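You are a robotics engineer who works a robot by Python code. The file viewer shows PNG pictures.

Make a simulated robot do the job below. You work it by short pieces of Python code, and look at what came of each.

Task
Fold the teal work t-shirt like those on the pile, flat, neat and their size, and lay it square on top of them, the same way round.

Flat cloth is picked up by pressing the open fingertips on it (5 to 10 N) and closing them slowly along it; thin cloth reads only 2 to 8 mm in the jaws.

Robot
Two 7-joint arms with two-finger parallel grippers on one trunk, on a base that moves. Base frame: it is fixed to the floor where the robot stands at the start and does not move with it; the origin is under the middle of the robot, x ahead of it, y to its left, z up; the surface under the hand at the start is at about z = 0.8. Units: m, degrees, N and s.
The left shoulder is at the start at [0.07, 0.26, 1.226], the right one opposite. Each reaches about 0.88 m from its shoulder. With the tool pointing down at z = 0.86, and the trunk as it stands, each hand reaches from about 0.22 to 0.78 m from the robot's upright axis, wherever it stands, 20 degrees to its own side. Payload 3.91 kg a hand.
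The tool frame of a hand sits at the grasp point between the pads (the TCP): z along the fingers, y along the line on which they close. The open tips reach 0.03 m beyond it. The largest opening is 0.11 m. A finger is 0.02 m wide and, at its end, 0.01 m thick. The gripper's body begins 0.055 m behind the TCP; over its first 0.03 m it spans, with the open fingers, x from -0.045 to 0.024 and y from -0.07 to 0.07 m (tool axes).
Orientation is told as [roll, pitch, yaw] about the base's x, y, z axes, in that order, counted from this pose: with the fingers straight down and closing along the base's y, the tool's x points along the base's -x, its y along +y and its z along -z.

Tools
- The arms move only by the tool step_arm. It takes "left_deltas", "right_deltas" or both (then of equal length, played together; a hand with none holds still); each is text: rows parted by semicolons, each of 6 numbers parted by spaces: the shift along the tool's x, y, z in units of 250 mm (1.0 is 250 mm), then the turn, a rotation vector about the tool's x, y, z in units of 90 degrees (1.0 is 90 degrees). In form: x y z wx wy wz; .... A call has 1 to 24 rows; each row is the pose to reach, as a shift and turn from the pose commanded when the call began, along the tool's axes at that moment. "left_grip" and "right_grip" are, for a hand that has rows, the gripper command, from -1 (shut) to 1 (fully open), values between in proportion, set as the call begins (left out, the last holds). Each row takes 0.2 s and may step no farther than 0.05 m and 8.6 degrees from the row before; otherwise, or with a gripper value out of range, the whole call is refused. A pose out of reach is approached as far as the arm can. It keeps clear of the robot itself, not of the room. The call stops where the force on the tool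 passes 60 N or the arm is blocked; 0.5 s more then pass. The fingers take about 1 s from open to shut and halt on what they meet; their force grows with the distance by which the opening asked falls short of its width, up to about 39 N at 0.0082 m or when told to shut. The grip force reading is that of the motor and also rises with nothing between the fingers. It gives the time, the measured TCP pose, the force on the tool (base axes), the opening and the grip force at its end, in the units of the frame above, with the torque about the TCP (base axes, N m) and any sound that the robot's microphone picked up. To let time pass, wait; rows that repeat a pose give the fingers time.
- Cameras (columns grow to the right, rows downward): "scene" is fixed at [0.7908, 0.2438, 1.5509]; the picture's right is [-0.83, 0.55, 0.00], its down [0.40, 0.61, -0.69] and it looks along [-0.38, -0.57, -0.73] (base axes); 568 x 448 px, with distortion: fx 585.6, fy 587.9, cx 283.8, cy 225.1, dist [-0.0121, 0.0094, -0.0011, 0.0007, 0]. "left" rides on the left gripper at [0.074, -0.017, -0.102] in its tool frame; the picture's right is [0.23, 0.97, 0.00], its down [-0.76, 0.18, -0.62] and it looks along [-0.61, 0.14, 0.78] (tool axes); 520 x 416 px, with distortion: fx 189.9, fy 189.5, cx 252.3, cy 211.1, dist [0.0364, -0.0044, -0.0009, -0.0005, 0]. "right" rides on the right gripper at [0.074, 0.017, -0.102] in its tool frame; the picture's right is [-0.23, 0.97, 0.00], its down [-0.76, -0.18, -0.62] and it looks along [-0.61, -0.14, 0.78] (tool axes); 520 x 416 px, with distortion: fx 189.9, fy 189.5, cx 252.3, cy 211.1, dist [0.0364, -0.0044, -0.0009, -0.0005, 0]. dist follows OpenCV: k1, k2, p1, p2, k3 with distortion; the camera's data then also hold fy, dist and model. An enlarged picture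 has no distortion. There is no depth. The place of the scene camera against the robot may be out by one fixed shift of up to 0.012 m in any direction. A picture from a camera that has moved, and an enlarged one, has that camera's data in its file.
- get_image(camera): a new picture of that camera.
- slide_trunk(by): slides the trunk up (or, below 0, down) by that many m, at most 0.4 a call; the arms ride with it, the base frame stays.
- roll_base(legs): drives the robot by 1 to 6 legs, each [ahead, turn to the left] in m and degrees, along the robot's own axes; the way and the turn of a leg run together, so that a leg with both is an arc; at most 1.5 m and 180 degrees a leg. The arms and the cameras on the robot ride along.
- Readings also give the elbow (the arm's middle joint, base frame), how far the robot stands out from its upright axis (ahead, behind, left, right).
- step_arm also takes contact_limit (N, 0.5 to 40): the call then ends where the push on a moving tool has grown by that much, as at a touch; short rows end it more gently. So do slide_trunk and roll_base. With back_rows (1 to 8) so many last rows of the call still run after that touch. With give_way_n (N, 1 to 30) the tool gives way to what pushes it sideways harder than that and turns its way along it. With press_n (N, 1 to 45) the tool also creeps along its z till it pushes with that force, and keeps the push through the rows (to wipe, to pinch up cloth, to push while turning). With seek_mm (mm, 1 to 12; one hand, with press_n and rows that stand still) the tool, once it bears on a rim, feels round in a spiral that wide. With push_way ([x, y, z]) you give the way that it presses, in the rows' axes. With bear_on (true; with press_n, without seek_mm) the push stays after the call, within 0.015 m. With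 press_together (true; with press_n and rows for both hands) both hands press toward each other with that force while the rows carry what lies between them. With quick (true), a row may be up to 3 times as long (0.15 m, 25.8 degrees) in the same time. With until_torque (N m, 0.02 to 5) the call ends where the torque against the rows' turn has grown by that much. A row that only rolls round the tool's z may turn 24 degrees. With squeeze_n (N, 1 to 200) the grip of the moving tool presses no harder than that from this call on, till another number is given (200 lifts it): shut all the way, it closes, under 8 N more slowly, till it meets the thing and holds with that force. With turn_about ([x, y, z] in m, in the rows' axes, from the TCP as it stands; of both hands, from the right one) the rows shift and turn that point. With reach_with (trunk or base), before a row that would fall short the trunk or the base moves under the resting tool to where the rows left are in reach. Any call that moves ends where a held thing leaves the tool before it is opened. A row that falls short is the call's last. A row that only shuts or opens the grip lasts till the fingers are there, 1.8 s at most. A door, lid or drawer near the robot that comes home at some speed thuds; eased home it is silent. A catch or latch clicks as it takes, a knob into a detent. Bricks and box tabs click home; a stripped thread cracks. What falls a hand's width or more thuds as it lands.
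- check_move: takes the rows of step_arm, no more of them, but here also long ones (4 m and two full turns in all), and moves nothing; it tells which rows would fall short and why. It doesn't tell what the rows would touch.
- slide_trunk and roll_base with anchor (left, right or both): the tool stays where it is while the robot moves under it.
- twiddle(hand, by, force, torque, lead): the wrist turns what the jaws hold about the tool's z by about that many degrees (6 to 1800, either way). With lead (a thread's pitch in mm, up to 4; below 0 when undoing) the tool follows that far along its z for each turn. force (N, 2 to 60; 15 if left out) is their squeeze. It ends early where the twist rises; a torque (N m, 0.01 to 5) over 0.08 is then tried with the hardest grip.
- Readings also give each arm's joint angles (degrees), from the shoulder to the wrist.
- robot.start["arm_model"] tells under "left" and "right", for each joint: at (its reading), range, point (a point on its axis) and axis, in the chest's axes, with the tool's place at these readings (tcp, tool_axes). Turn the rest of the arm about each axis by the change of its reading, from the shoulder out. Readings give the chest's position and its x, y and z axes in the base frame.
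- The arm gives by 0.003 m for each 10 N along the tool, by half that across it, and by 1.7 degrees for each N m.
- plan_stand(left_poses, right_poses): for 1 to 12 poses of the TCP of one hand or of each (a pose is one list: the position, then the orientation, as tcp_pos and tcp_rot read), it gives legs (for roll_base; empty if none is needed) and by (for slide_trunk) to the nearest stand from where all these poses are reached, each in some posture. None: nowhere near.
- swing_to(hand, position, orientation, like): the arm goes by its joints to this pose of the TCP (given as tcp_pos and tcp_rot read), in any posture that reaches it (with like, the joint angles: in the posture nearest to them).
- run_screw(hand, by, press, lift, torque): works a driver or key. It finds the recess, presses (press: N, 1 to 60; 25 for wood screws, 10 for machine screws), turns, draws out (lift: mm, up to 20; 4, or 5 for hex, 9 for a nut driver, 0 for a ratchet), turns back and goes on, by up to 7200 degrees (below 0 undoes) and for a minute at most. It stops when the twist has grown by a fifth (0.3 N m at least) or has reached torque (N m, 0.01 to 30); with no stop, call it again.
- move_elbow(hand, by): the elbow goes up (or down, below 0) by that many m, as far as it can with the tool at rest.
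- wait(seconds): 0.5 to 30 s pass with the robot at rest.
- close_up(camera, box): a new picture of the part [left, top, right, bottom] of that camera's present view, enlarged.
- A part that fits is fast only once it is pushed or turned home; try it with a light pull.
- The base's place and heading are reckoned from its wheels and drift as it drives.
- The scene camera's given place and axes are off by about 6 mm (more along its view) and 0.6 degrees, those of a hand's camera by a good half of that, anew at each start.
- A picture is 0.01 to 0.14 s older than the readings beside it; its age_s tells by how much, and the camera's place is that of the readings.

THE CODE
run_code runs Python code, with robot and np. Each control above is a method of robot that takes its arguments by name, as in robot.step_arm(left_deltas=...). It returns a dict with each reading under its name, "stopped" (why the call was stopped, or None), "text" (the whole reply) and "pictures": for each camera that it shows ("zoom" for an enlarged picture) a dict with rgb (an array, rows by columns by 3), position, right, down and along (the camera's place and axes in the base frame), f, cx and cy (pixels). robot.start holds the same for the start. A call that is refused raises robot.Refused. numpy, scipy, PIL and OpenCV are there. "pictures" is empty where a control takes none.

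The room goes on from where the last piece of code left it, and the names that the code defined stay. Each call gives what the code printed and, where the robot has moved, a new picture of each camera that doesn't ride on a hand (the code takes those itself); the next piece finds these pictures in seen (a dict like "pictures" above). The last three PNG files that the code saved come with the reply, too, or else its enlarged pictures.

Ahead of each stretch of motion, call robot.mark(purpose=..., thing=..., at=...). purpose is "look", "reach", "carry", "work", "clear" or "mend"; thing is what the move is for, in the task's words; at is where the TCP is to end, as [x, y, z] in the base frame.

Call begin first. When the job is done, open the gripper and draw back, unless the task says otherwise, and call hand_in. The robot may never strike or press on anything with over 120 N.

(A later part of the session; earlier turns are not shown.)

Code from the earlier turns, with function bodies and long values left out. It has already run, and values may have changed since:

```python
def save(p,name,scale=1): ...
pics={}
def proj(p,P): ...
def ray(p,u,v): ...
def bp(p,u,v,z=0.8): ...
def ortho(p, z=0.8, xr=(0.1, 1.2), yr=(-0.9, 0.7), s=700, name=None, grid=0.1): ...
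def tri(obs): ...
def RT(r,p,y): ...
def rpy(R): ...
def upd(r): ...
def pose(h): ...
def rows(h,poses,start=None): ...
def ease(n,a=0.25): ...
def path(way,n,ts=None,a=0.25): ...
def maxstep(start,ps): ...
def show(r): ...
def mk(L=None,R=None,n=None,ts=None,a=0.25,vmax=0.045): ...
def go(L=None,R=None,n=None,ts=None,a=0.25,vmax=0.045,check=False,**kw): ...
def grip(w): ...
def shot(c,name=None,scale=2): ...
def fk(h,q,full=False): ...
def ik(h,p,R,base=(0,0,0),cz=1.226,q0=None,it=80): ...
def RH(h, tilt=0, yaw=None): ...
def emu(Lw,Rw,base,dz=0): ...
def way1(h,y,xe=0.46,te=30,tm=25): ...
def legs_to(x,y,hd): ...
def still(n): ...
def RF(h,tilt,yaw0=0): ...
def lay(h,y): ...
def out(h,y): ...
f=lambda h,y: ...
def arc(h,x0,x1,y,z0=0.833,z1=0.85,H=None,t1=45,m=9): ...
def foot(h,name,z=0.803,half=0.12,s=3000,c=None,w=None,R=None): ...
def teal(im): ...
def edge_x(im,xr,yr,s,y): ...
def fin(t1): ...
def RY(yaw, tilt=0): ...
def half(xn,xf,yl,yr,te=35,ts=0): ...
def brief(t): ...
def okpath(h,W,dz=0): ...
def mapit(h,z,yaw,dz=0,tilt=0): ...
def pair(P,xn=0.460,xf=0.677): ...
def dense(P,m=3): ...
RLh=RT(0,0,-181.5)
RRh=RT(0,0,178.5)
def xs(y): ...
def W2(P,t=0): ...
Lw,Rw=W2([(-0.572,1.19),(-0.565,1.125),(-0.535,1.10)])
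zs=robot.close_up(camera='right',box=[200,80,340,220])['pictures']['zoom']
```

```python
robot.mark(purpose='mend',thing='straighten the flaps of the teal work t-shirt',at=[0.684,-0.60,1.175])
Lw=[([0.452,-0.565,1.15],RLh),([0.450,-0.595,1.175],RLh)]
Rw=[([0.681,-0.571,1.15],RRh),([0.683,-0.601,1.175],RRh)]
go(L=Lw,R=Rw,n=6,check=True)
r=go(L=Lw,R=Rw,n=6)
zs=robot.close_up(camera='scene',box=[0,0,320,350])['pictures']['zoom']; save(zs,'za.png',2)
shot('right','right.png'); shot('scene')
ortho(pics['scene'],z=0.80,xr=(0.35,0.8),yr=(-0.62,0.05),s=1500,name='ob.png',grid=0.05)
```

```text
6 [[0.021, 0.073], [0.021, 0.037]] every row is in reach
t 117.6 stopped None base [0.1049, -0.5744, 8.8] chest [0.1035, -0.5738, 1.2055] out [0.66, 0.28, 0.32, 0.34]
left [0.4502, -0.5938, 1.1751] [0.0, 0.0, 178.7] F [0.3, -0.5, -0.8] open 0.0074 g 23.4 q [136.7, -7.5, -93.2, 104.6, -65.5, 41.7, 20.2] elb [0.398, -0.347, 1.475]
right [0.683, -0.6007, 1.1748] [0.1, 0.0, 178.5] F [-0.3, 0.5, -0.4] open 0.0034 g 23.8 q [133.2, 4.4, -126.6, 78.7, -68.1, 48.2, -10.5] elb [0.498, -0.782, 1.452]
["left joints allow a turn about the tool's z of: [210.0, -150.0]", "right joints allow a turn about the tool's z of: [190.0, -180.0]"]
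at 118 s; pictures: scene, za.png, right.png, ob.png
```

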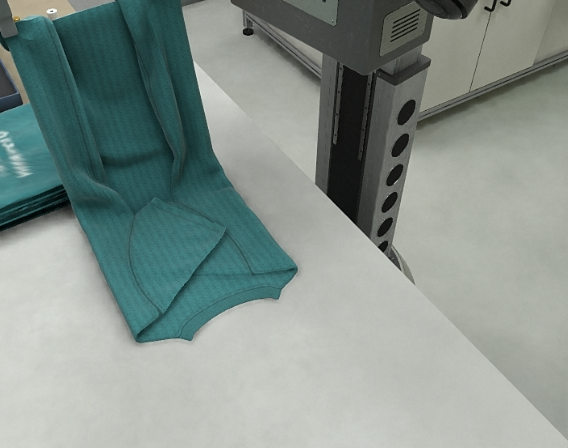

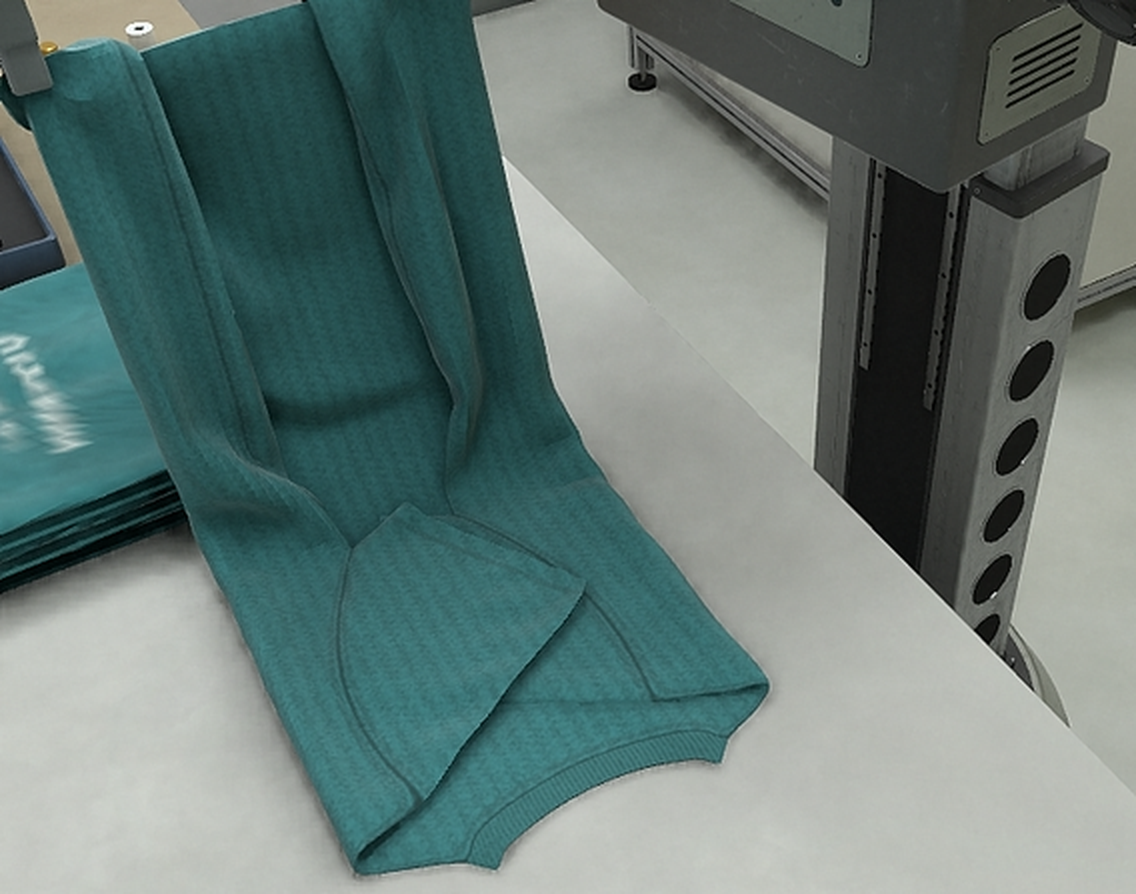

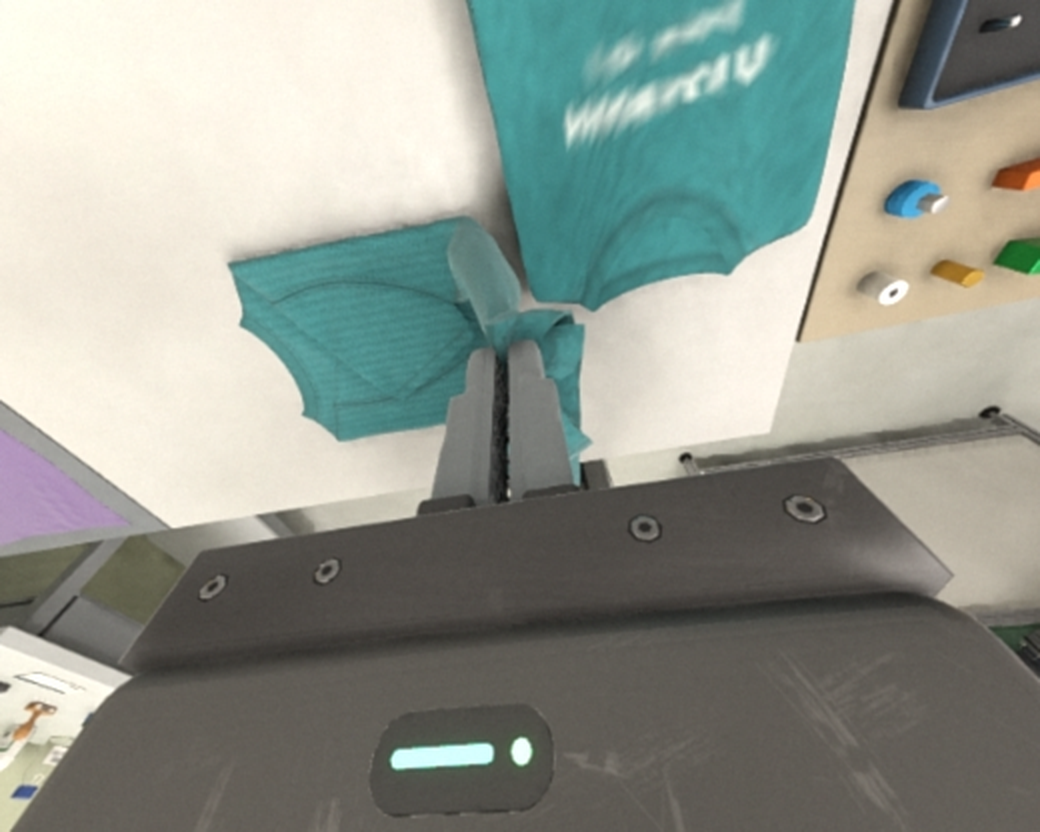

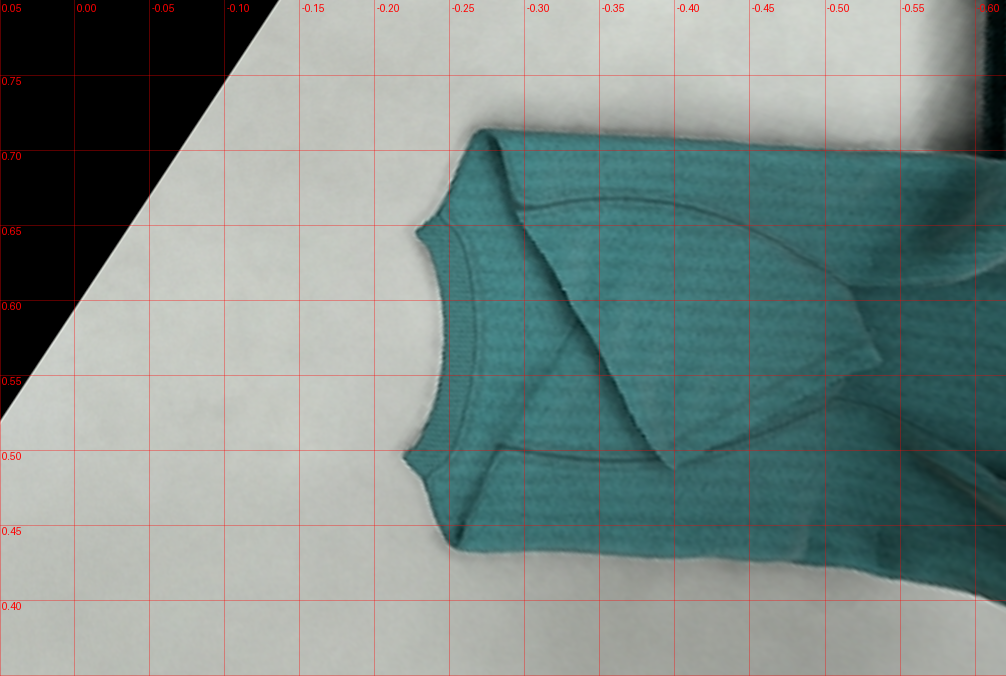

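```python
def W3(P):
    return [([0.451+0.025*(y+0.58),y,z],RLh) for y,z in P],[([0.683+0.025*(y+0.58),y-0.008,z],RRh) for y,z in P]
Lw,Rw=W3([(-0.612,1.145),(-0.605,1.122),(-0.56,1.12),(-0.51,1.116),(-0.46,1.096),(-0.435,1.08)])
robot.mark(purpose='work',thing='fold the teal work t-shirt in half',at=[0.687,-0.443,1.08])
go(L=Lw,R=Rw,n=14,check=True)
r=go(L=Lw,R=Rw,n=14)
zs=robot.close_up(camera='scene',box=[0,30,320,350])['pictures']['zoom']; save(zs,'za.png',2)
shot('right','right.png'); shot('left','left.png')
```

```text
14 [[0.026, 0.103], [0.026, 0.051]] every row is in reach
t 121.4 stopped None base [0.1048, -0.5744, 8.8] chest [0.1036, -0.574, 1.2051] out [0.69, 0.28, 0.39, 0.33]
left [0.4553, -0.435, 1.0798] [-0.1, 0.0, 178.2] F [0.2, -0.1, -0.5] open 0.0074 g 23.6 q [126.5, 12.9, -103.0, 129.6, -63.5, 24.4, 17.9] elb [0.428, -0.206, 1.423]
right [0.6868, -0.443, 1.0802] [-0.3, 0.0, 178.6] F [-0.3, 0.2, -0.3] open 0.0034 g 23.8 q [119.0, -18.5, -129.7, 53.4, -64.3, 50.6, -6.0] elb [0.503, -0.632, 1.358]
["left joints allow a turn about the tool's z of: [190.0, -150.0]", "right joints allow a turn about the tool's z of: [190.0, -70.0]"]
at 122 s; pictures: scene, za.png, right.png, left.png
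```

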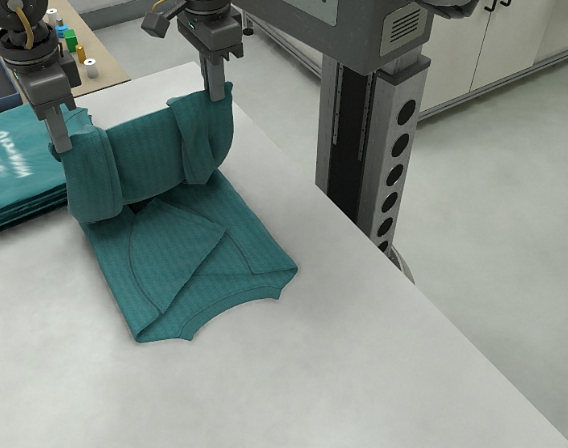

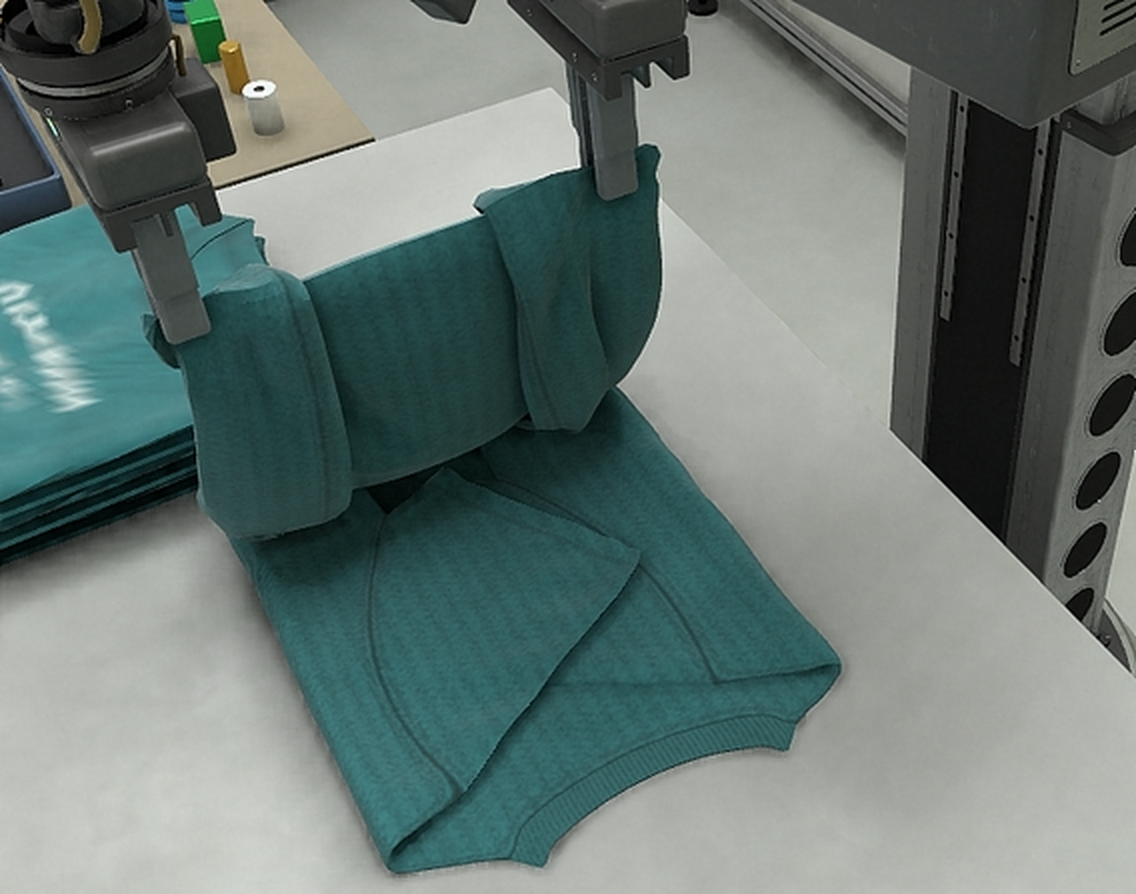

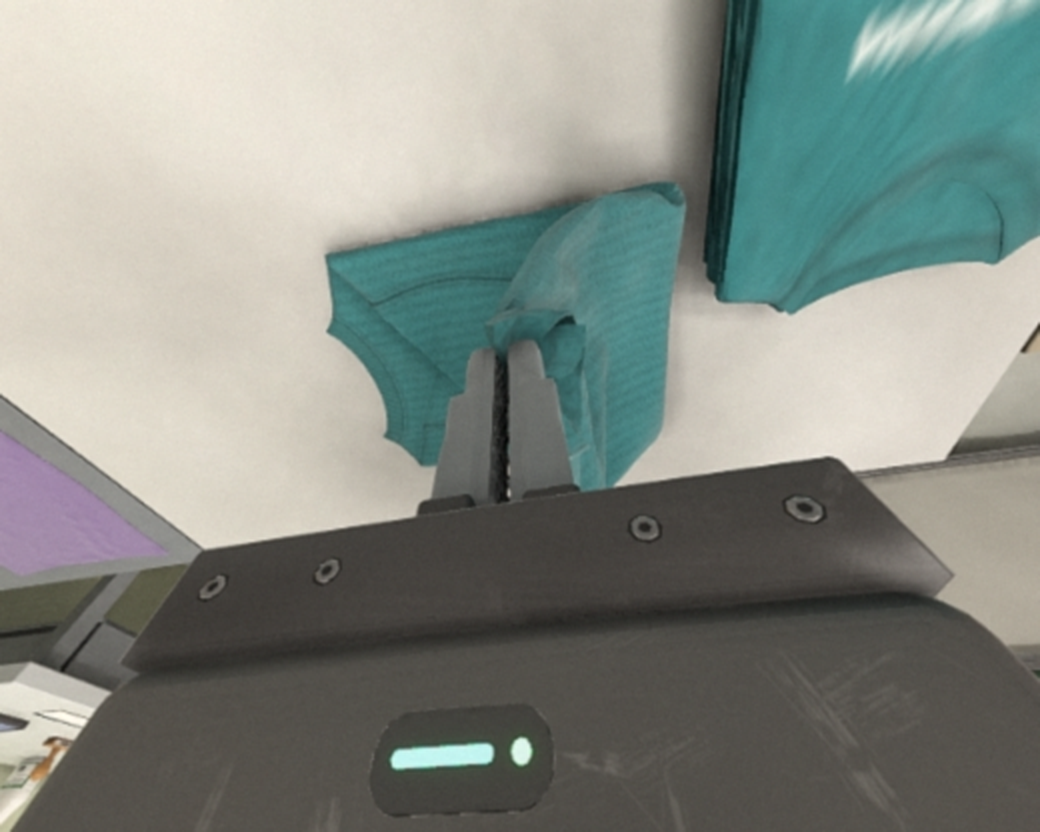

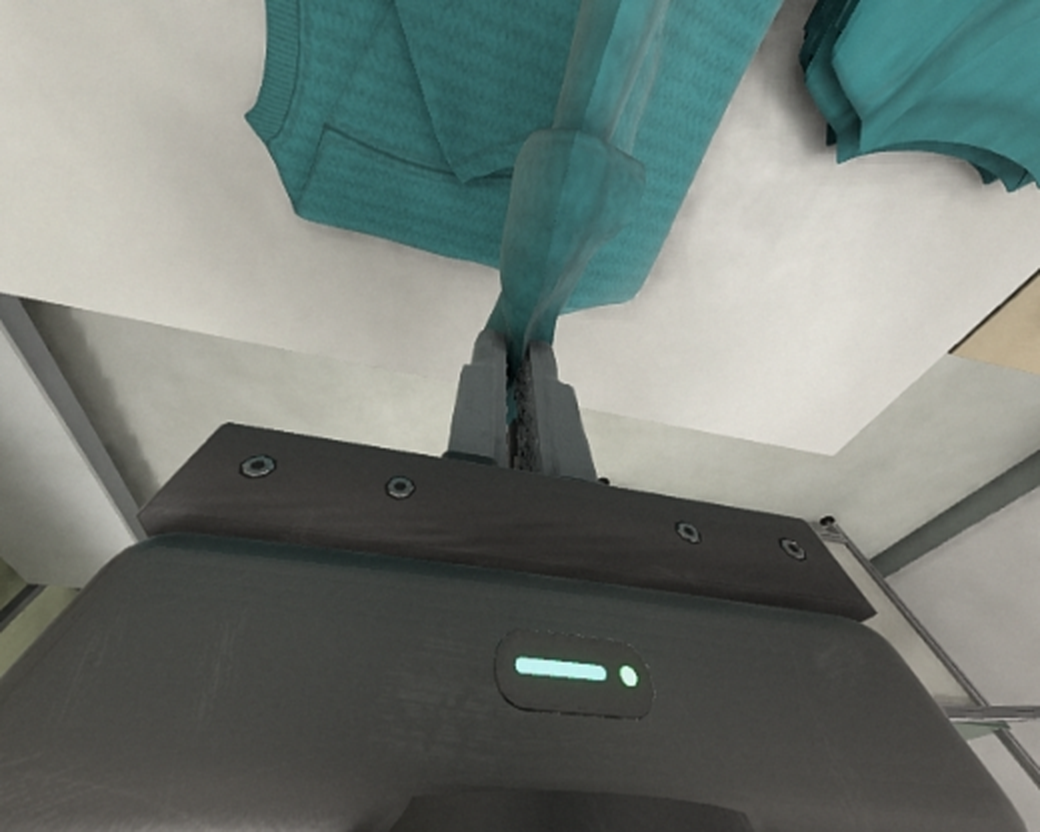

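```python
ortho(pics['right'],z=0.82,xr=(0.35,0.8),yr=(-0.68,-0.15),s=1600,name='ob.png',grid=0.05)
for base in[(0.105,-0.574,36),(0.105,-0.574,42),(0.135,-0.56,36),(0.16,-0.55,36)]:
    Lw,Rw=W3([(-0.435,1.08),(-0.38,1.03),(-0.33,0.95),(-0.30,0.86),(-0.30,0.835),(-0.26,0.835),(-0.23,0.85),(-0.20,0.85)])
    print(base,brief(emu(Lw,Rw,base,0)))
    for hd in(8,16):
        Lw,Rw=W3([(-0.45,0.95),(-0.51,0.90),(-0.52,0.835),(-0.52,1.0),(-0.50,1.22)])
        print('   F',hd,brief(emu(Lw,Rw,(base[0],base[1],hd),0)))
```

```text
(0.105, -0.574, 36) right : row 8 (row 8: joint 3 at its end ; short by 0.025 m and 0.0 degrees; another posture of the arm reaches the last pose
   F 8 every row is in reach
   F 16 every row is in reach
(0.105, -0.574, 42) every row is in reach
   F 8 every row is in reach
   F 16 every row is in reach
(0.135, -0.56, 36) every row is in reach
   F 8 every row is in reach
   F 16 every row is in reach
(0.16, -0.55, 36) every row is in reach
   F 8 every row is in reach
   F 16 every row is in reach
at 122 s; pictures: scene, ob.png
```

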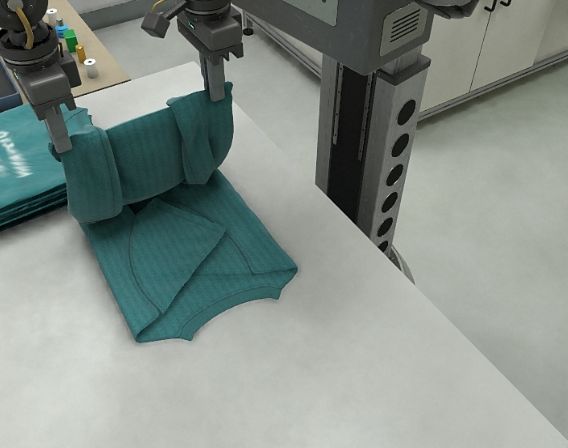

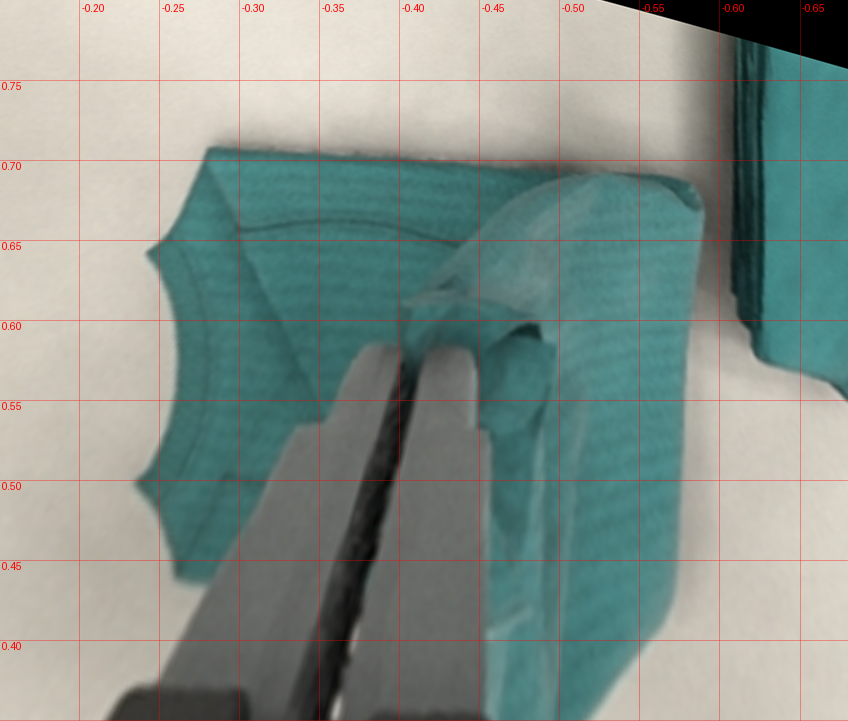

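```python
robot.mark(purpose='work',thing='fold the teal work t-shirt in half',at=[0.687,-0.443,1.08])
r=upd(robot.roll_base(legs=[[0.05,27]],anchor='both')); show(r)
shot('right','right.png'); shot('left','left.png')
for h in('left','right'):
    im=ortho(pics[h],z=0.805,xr=(0.35,0.8),yr=(-0.68,-0.15),s=1600,name='o_%s.png'%h,grid=0.05)
```

```text
t 126.3 stopped None base [0.1476, -0.5558, 35.7] chest [0.1492, -0.5559, 1.2048] out [0.57, 0.28, 0.33, 0.49]
left [0.4547, -0.4348, 1.08] [-0.3, 0.1, 178.7] F [0.4, -0.4, -0.1] open 0.0074 g 23.9 q [128.0, -12.4, -96.7, 112.6, -60.7, 27.8, 3.1] elb [0.352, -0.225, 1.425]
right [0.6859, -0.4421, 1.0798] [-0.3, -0.2, 178.5] F [-0.3, 0.1, -0.3] open 0.0034 g 23.9 q [126.1, 28.1, -118.9, 108.9, -69.6, 26.5, 24.8] elb [0.682, -0.682, 1.397]
at 127 s; pictures: scene, left.png, o_left.png, o_right.png
```

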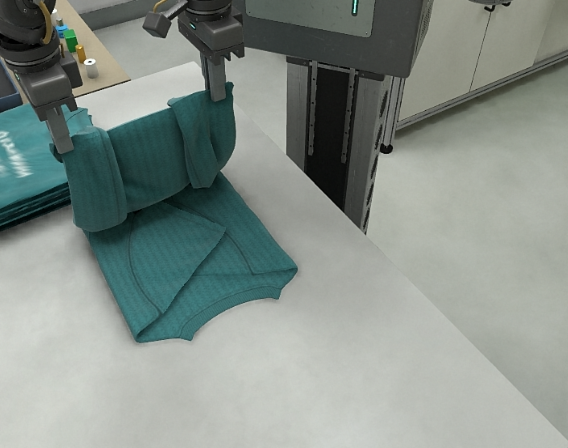

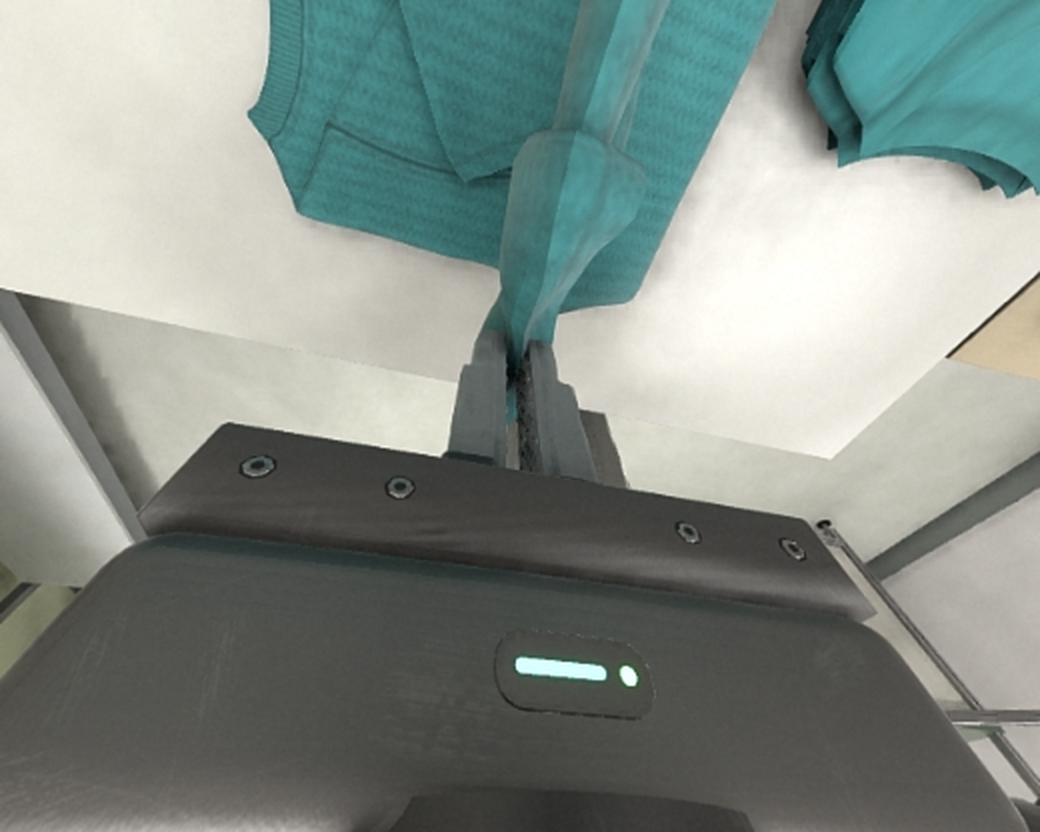

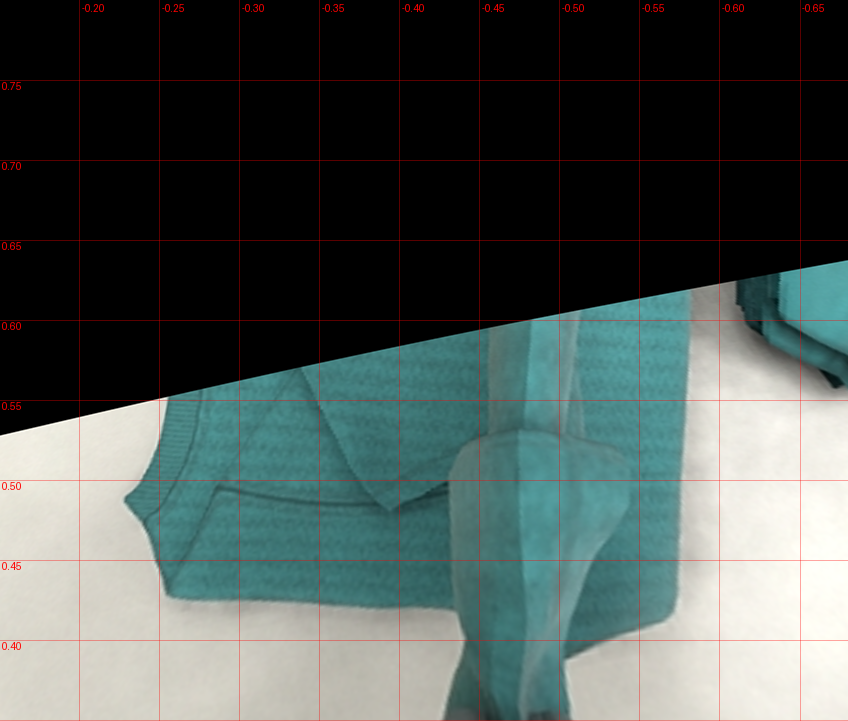

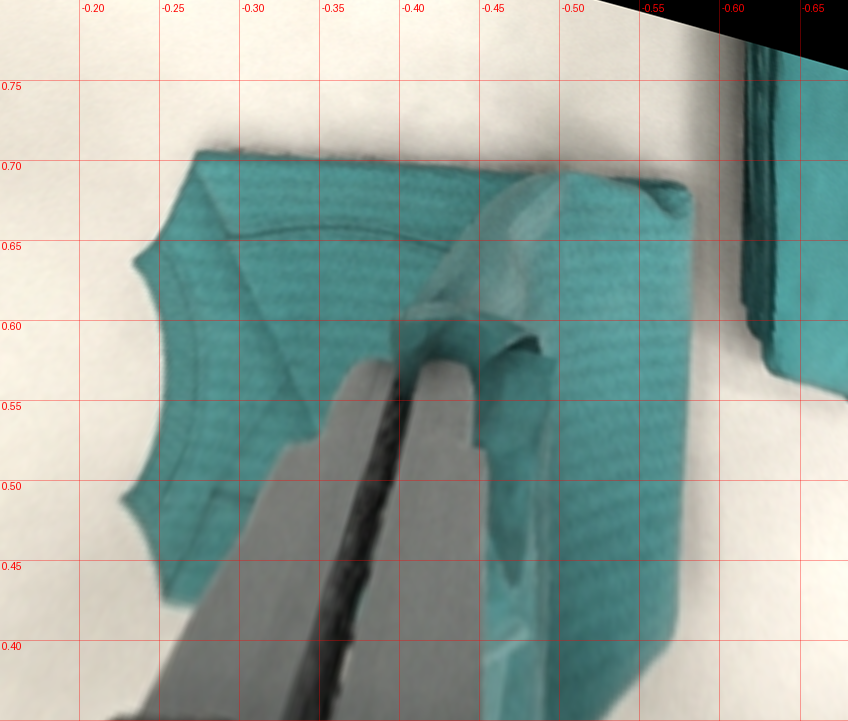

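```python
def W4(P,xn=0.451,xf=0.682):
    return [([xn+0.03*(y+0.305),y,z],RLh) for y,z in P],[([xf+0.03*(y+0.305),y-0.010,z],RRh) for y,z in P]
Lw,Rw=W4([(-0.388,1.032),(-0.342,0.965),(-0.315,0.905),(-0.308,0.865)])
robot.mark(purpose='work',thing='fold the teal work t-shirt in half',at=[0.682,-0.318,0.865])
go(L=Lw,R=Rw,n=12,check=True)
r=go(L=Lw,R=Rw,n=12)
zs=robot.close_up(camera='scene',box=[30,110,330,360])['pictures']['zoom']; save(zs,'za.png',2)
shot('right','right.png'); shot('left','left.png')
```

```text
12 [[0.028, 0.143], [0.028, 0.14]] every row is in reach
t 129.4 stopped None base [0.1476, -0.5559, 35.7] chest [0.1488, -0.5553, 1.2049] out [0.64, 0.28, 0.32, 0.36]
left [0.4513, -0.3073, 0.8652] [-0.2, 0.0, 178.6] F [0.2, 0.1, 0.2] open 0.0074 g 23.7 q [101.7, -3.7, -122.0, 113.4, -55.7, -1.5, -13.9] elb [0.385, -0.127, 1.265]
right [0.6815, -0.3175, 0.8652] [0.2, 0.1, 178.5] F [-0.3, 0.2, 0.4] open 0.0034 g 23.9 q [98.7, 7.9, -124.9, 81.6, -57.8, 13.2, 22.2] elb [0.679, -0.527, 1.245]
["left joints allow a turn about the tool's z of: [160.0, -190.0]", "right joints allow a turn about the tool's z of: [160.0, -200.0]"]
at 130 s; pictures: scene, za.png, right.png, left.png
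```

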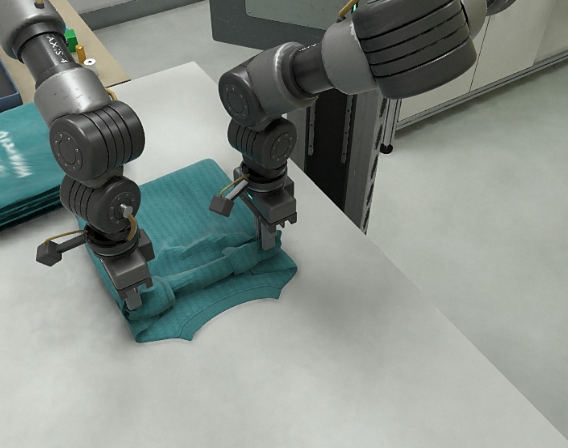

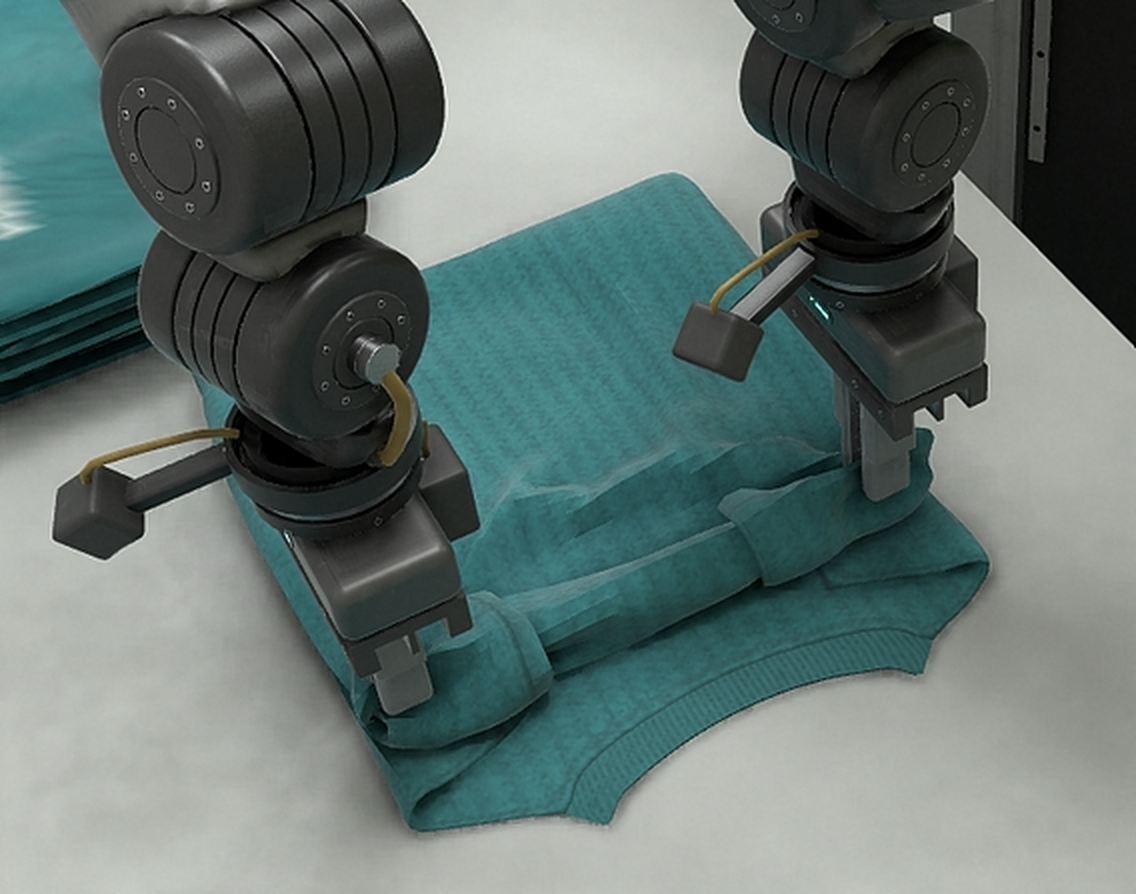

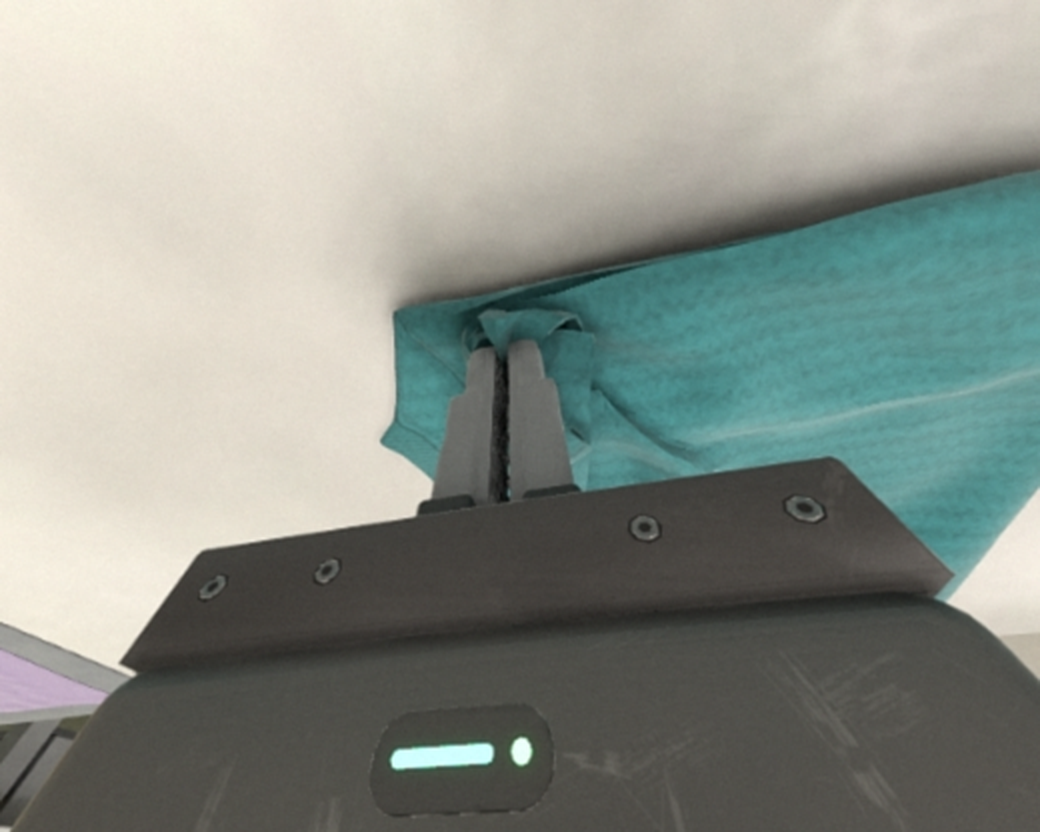

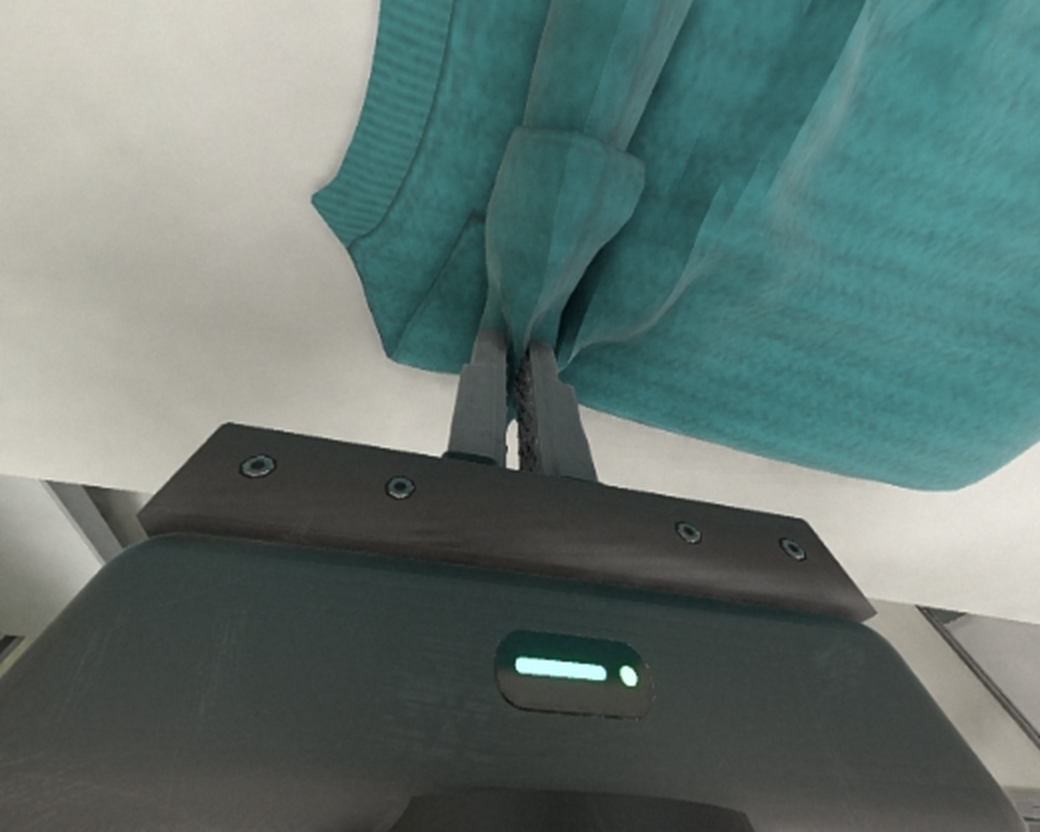

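```python
shot('scene')
ortho(pics['scene'],z=0.815,xr=(0.35,0.8),yr=(-0.68,-0.15),s=1600,name='ob.png',grid=0.05)
for h in('left','right'):
    im=ortho(pics[h],z=0.82,xr=(0.35,0.8),yr=(-0.68,-0.15),s=1600,name='o_%s.png'%h,grid=0.05)
print('near fold corner',tri([(zs,680/2,175/2),(pics['left'],958/2,489/2)]))
```

```text
near fold corner (array([ 0.4382, -0.5245,  0.844 ]), array([0.0045, 0.0045]))
at 130 s; pictures: ob.png, o_left.png, o_right.png
```

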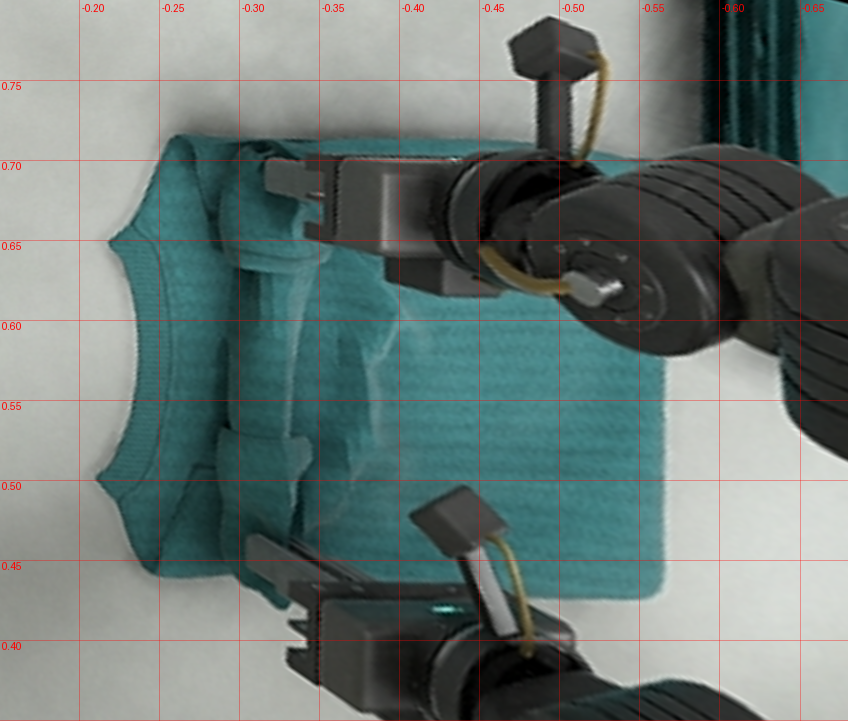

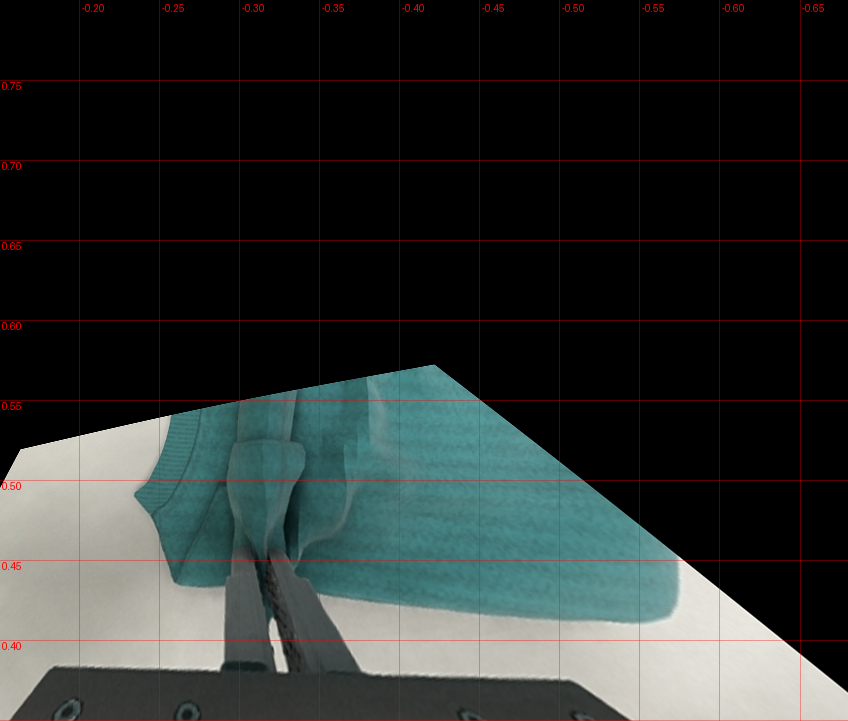

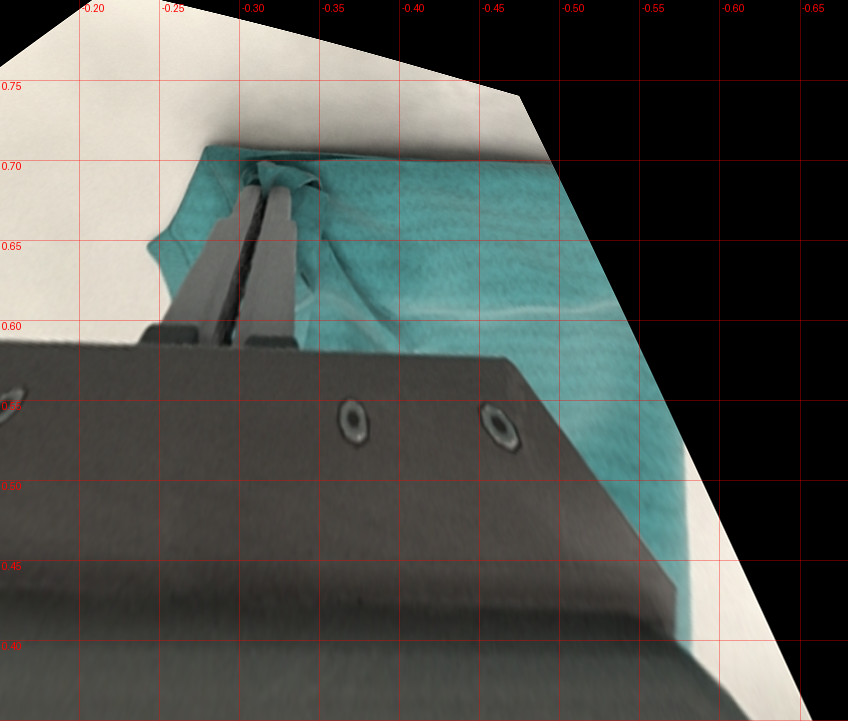

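```python
Lw,Rw=W4([(-0.275,0.858),(-0.275,0.85),(-0.24,0.848),(-0.20,0.843),(-0.18,0.843),(-0.18,0.90)])
print(robot.check_move(left_deltas=rows('left',Lw),right_deltas=rows('right',Rw))['text'])
robot.mark(purpose='work',thing='fold the teal work t-shirt in half',at=[0.683,-0.285,0.858])
Lw,Rw=W4([(-0.275,0.860)])
r=go(L=Lw,R=Rw,n=5)
zs=robot.close_up(camera='scene',box=[80,170,330,360])['pictures']['zoom']; save(zs,'z0.png',2)
robot.mark(purpose='clear',thing='hem of the teal work t-shirt',at=[0.683,-0.29,0.858])
Lw,Rw=W4([(-0.279,0.860)])
r=go(L=Lw,R=Rw,n=4,left_grip=grip(0.06),right_grip=grip(0.06))
zs=robot.close_up(camera='scene',box=[80,170,330,360])['pictures']['zoom']; save(zs,'za.png',2)
shot('right','right.png'); shot('left','left.png')
```

```text
every row is in reach
t 131.0 stopped None base [0.1476, -0.5559, 35.7] chest [0.1489, -0.5552, 1.2049] out [0.66, 0.28, 0.33, 0.34]
left [0.4519, -0.2756, 0.8594] [-0.1, 0.1, 178.6] F [0.4, -0.7, 0.0] open 0.0074 g 23.7 q [101.3, 0.4, -123.8, 112.6, -54.8, -1.8, -18.9] elb [0.371, -0.103, 1.262]
right [0.6826, -0.2852, 0.8604] [-0.4, -0.1, 178.5] F [-0.2, 0.3, 0.3] open 0.0034 g 23.1 q [97.1, 3.2, -125.2, 73.1, -57.7, 16.4, 19.8] elb [0.663, -0.501, 1.234]
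["left joints allow a turn about the tool's z of: [160.0, -190.0]", "right joints allow a turn about the tool's z of: [160.0, -200.0]"]
t 132.3 stopped None base [0.1476, -0.5558, 35.7] chest [0.1491, -0.5556, 1.204] out [0.66, 0.28, 0.33, 0.34]
left [0.4521, -0.2787, 0.8598] [0.2, -0.2, 178.4] F [0.1, -0.2, -0.1] open 0.0605 g 0.0 q [101.8, 0.0, -124.2, 112.6, -53.9, -1.0, -18.8] elb [0.372, -0.106, 1.264]
right [0.6837, -0.289, 0.8597] [0.1, -0.1, 178.5] F [-0.3, 0.2, 0.2] open 0.0602 g 0.1 q [97.2, 3.4, -125.4, 73.4, -58.1, 16.5, 19.7] elb [0.663, -0.502, 1.234]
["left joints allow a turn about the tool's z of: [160.0, -190.0]", "right joints allow a turn about the tool's z of: [160.0, -200.0]"]
at 132 s; pictures: scene, za.png, right.png, left.png
```

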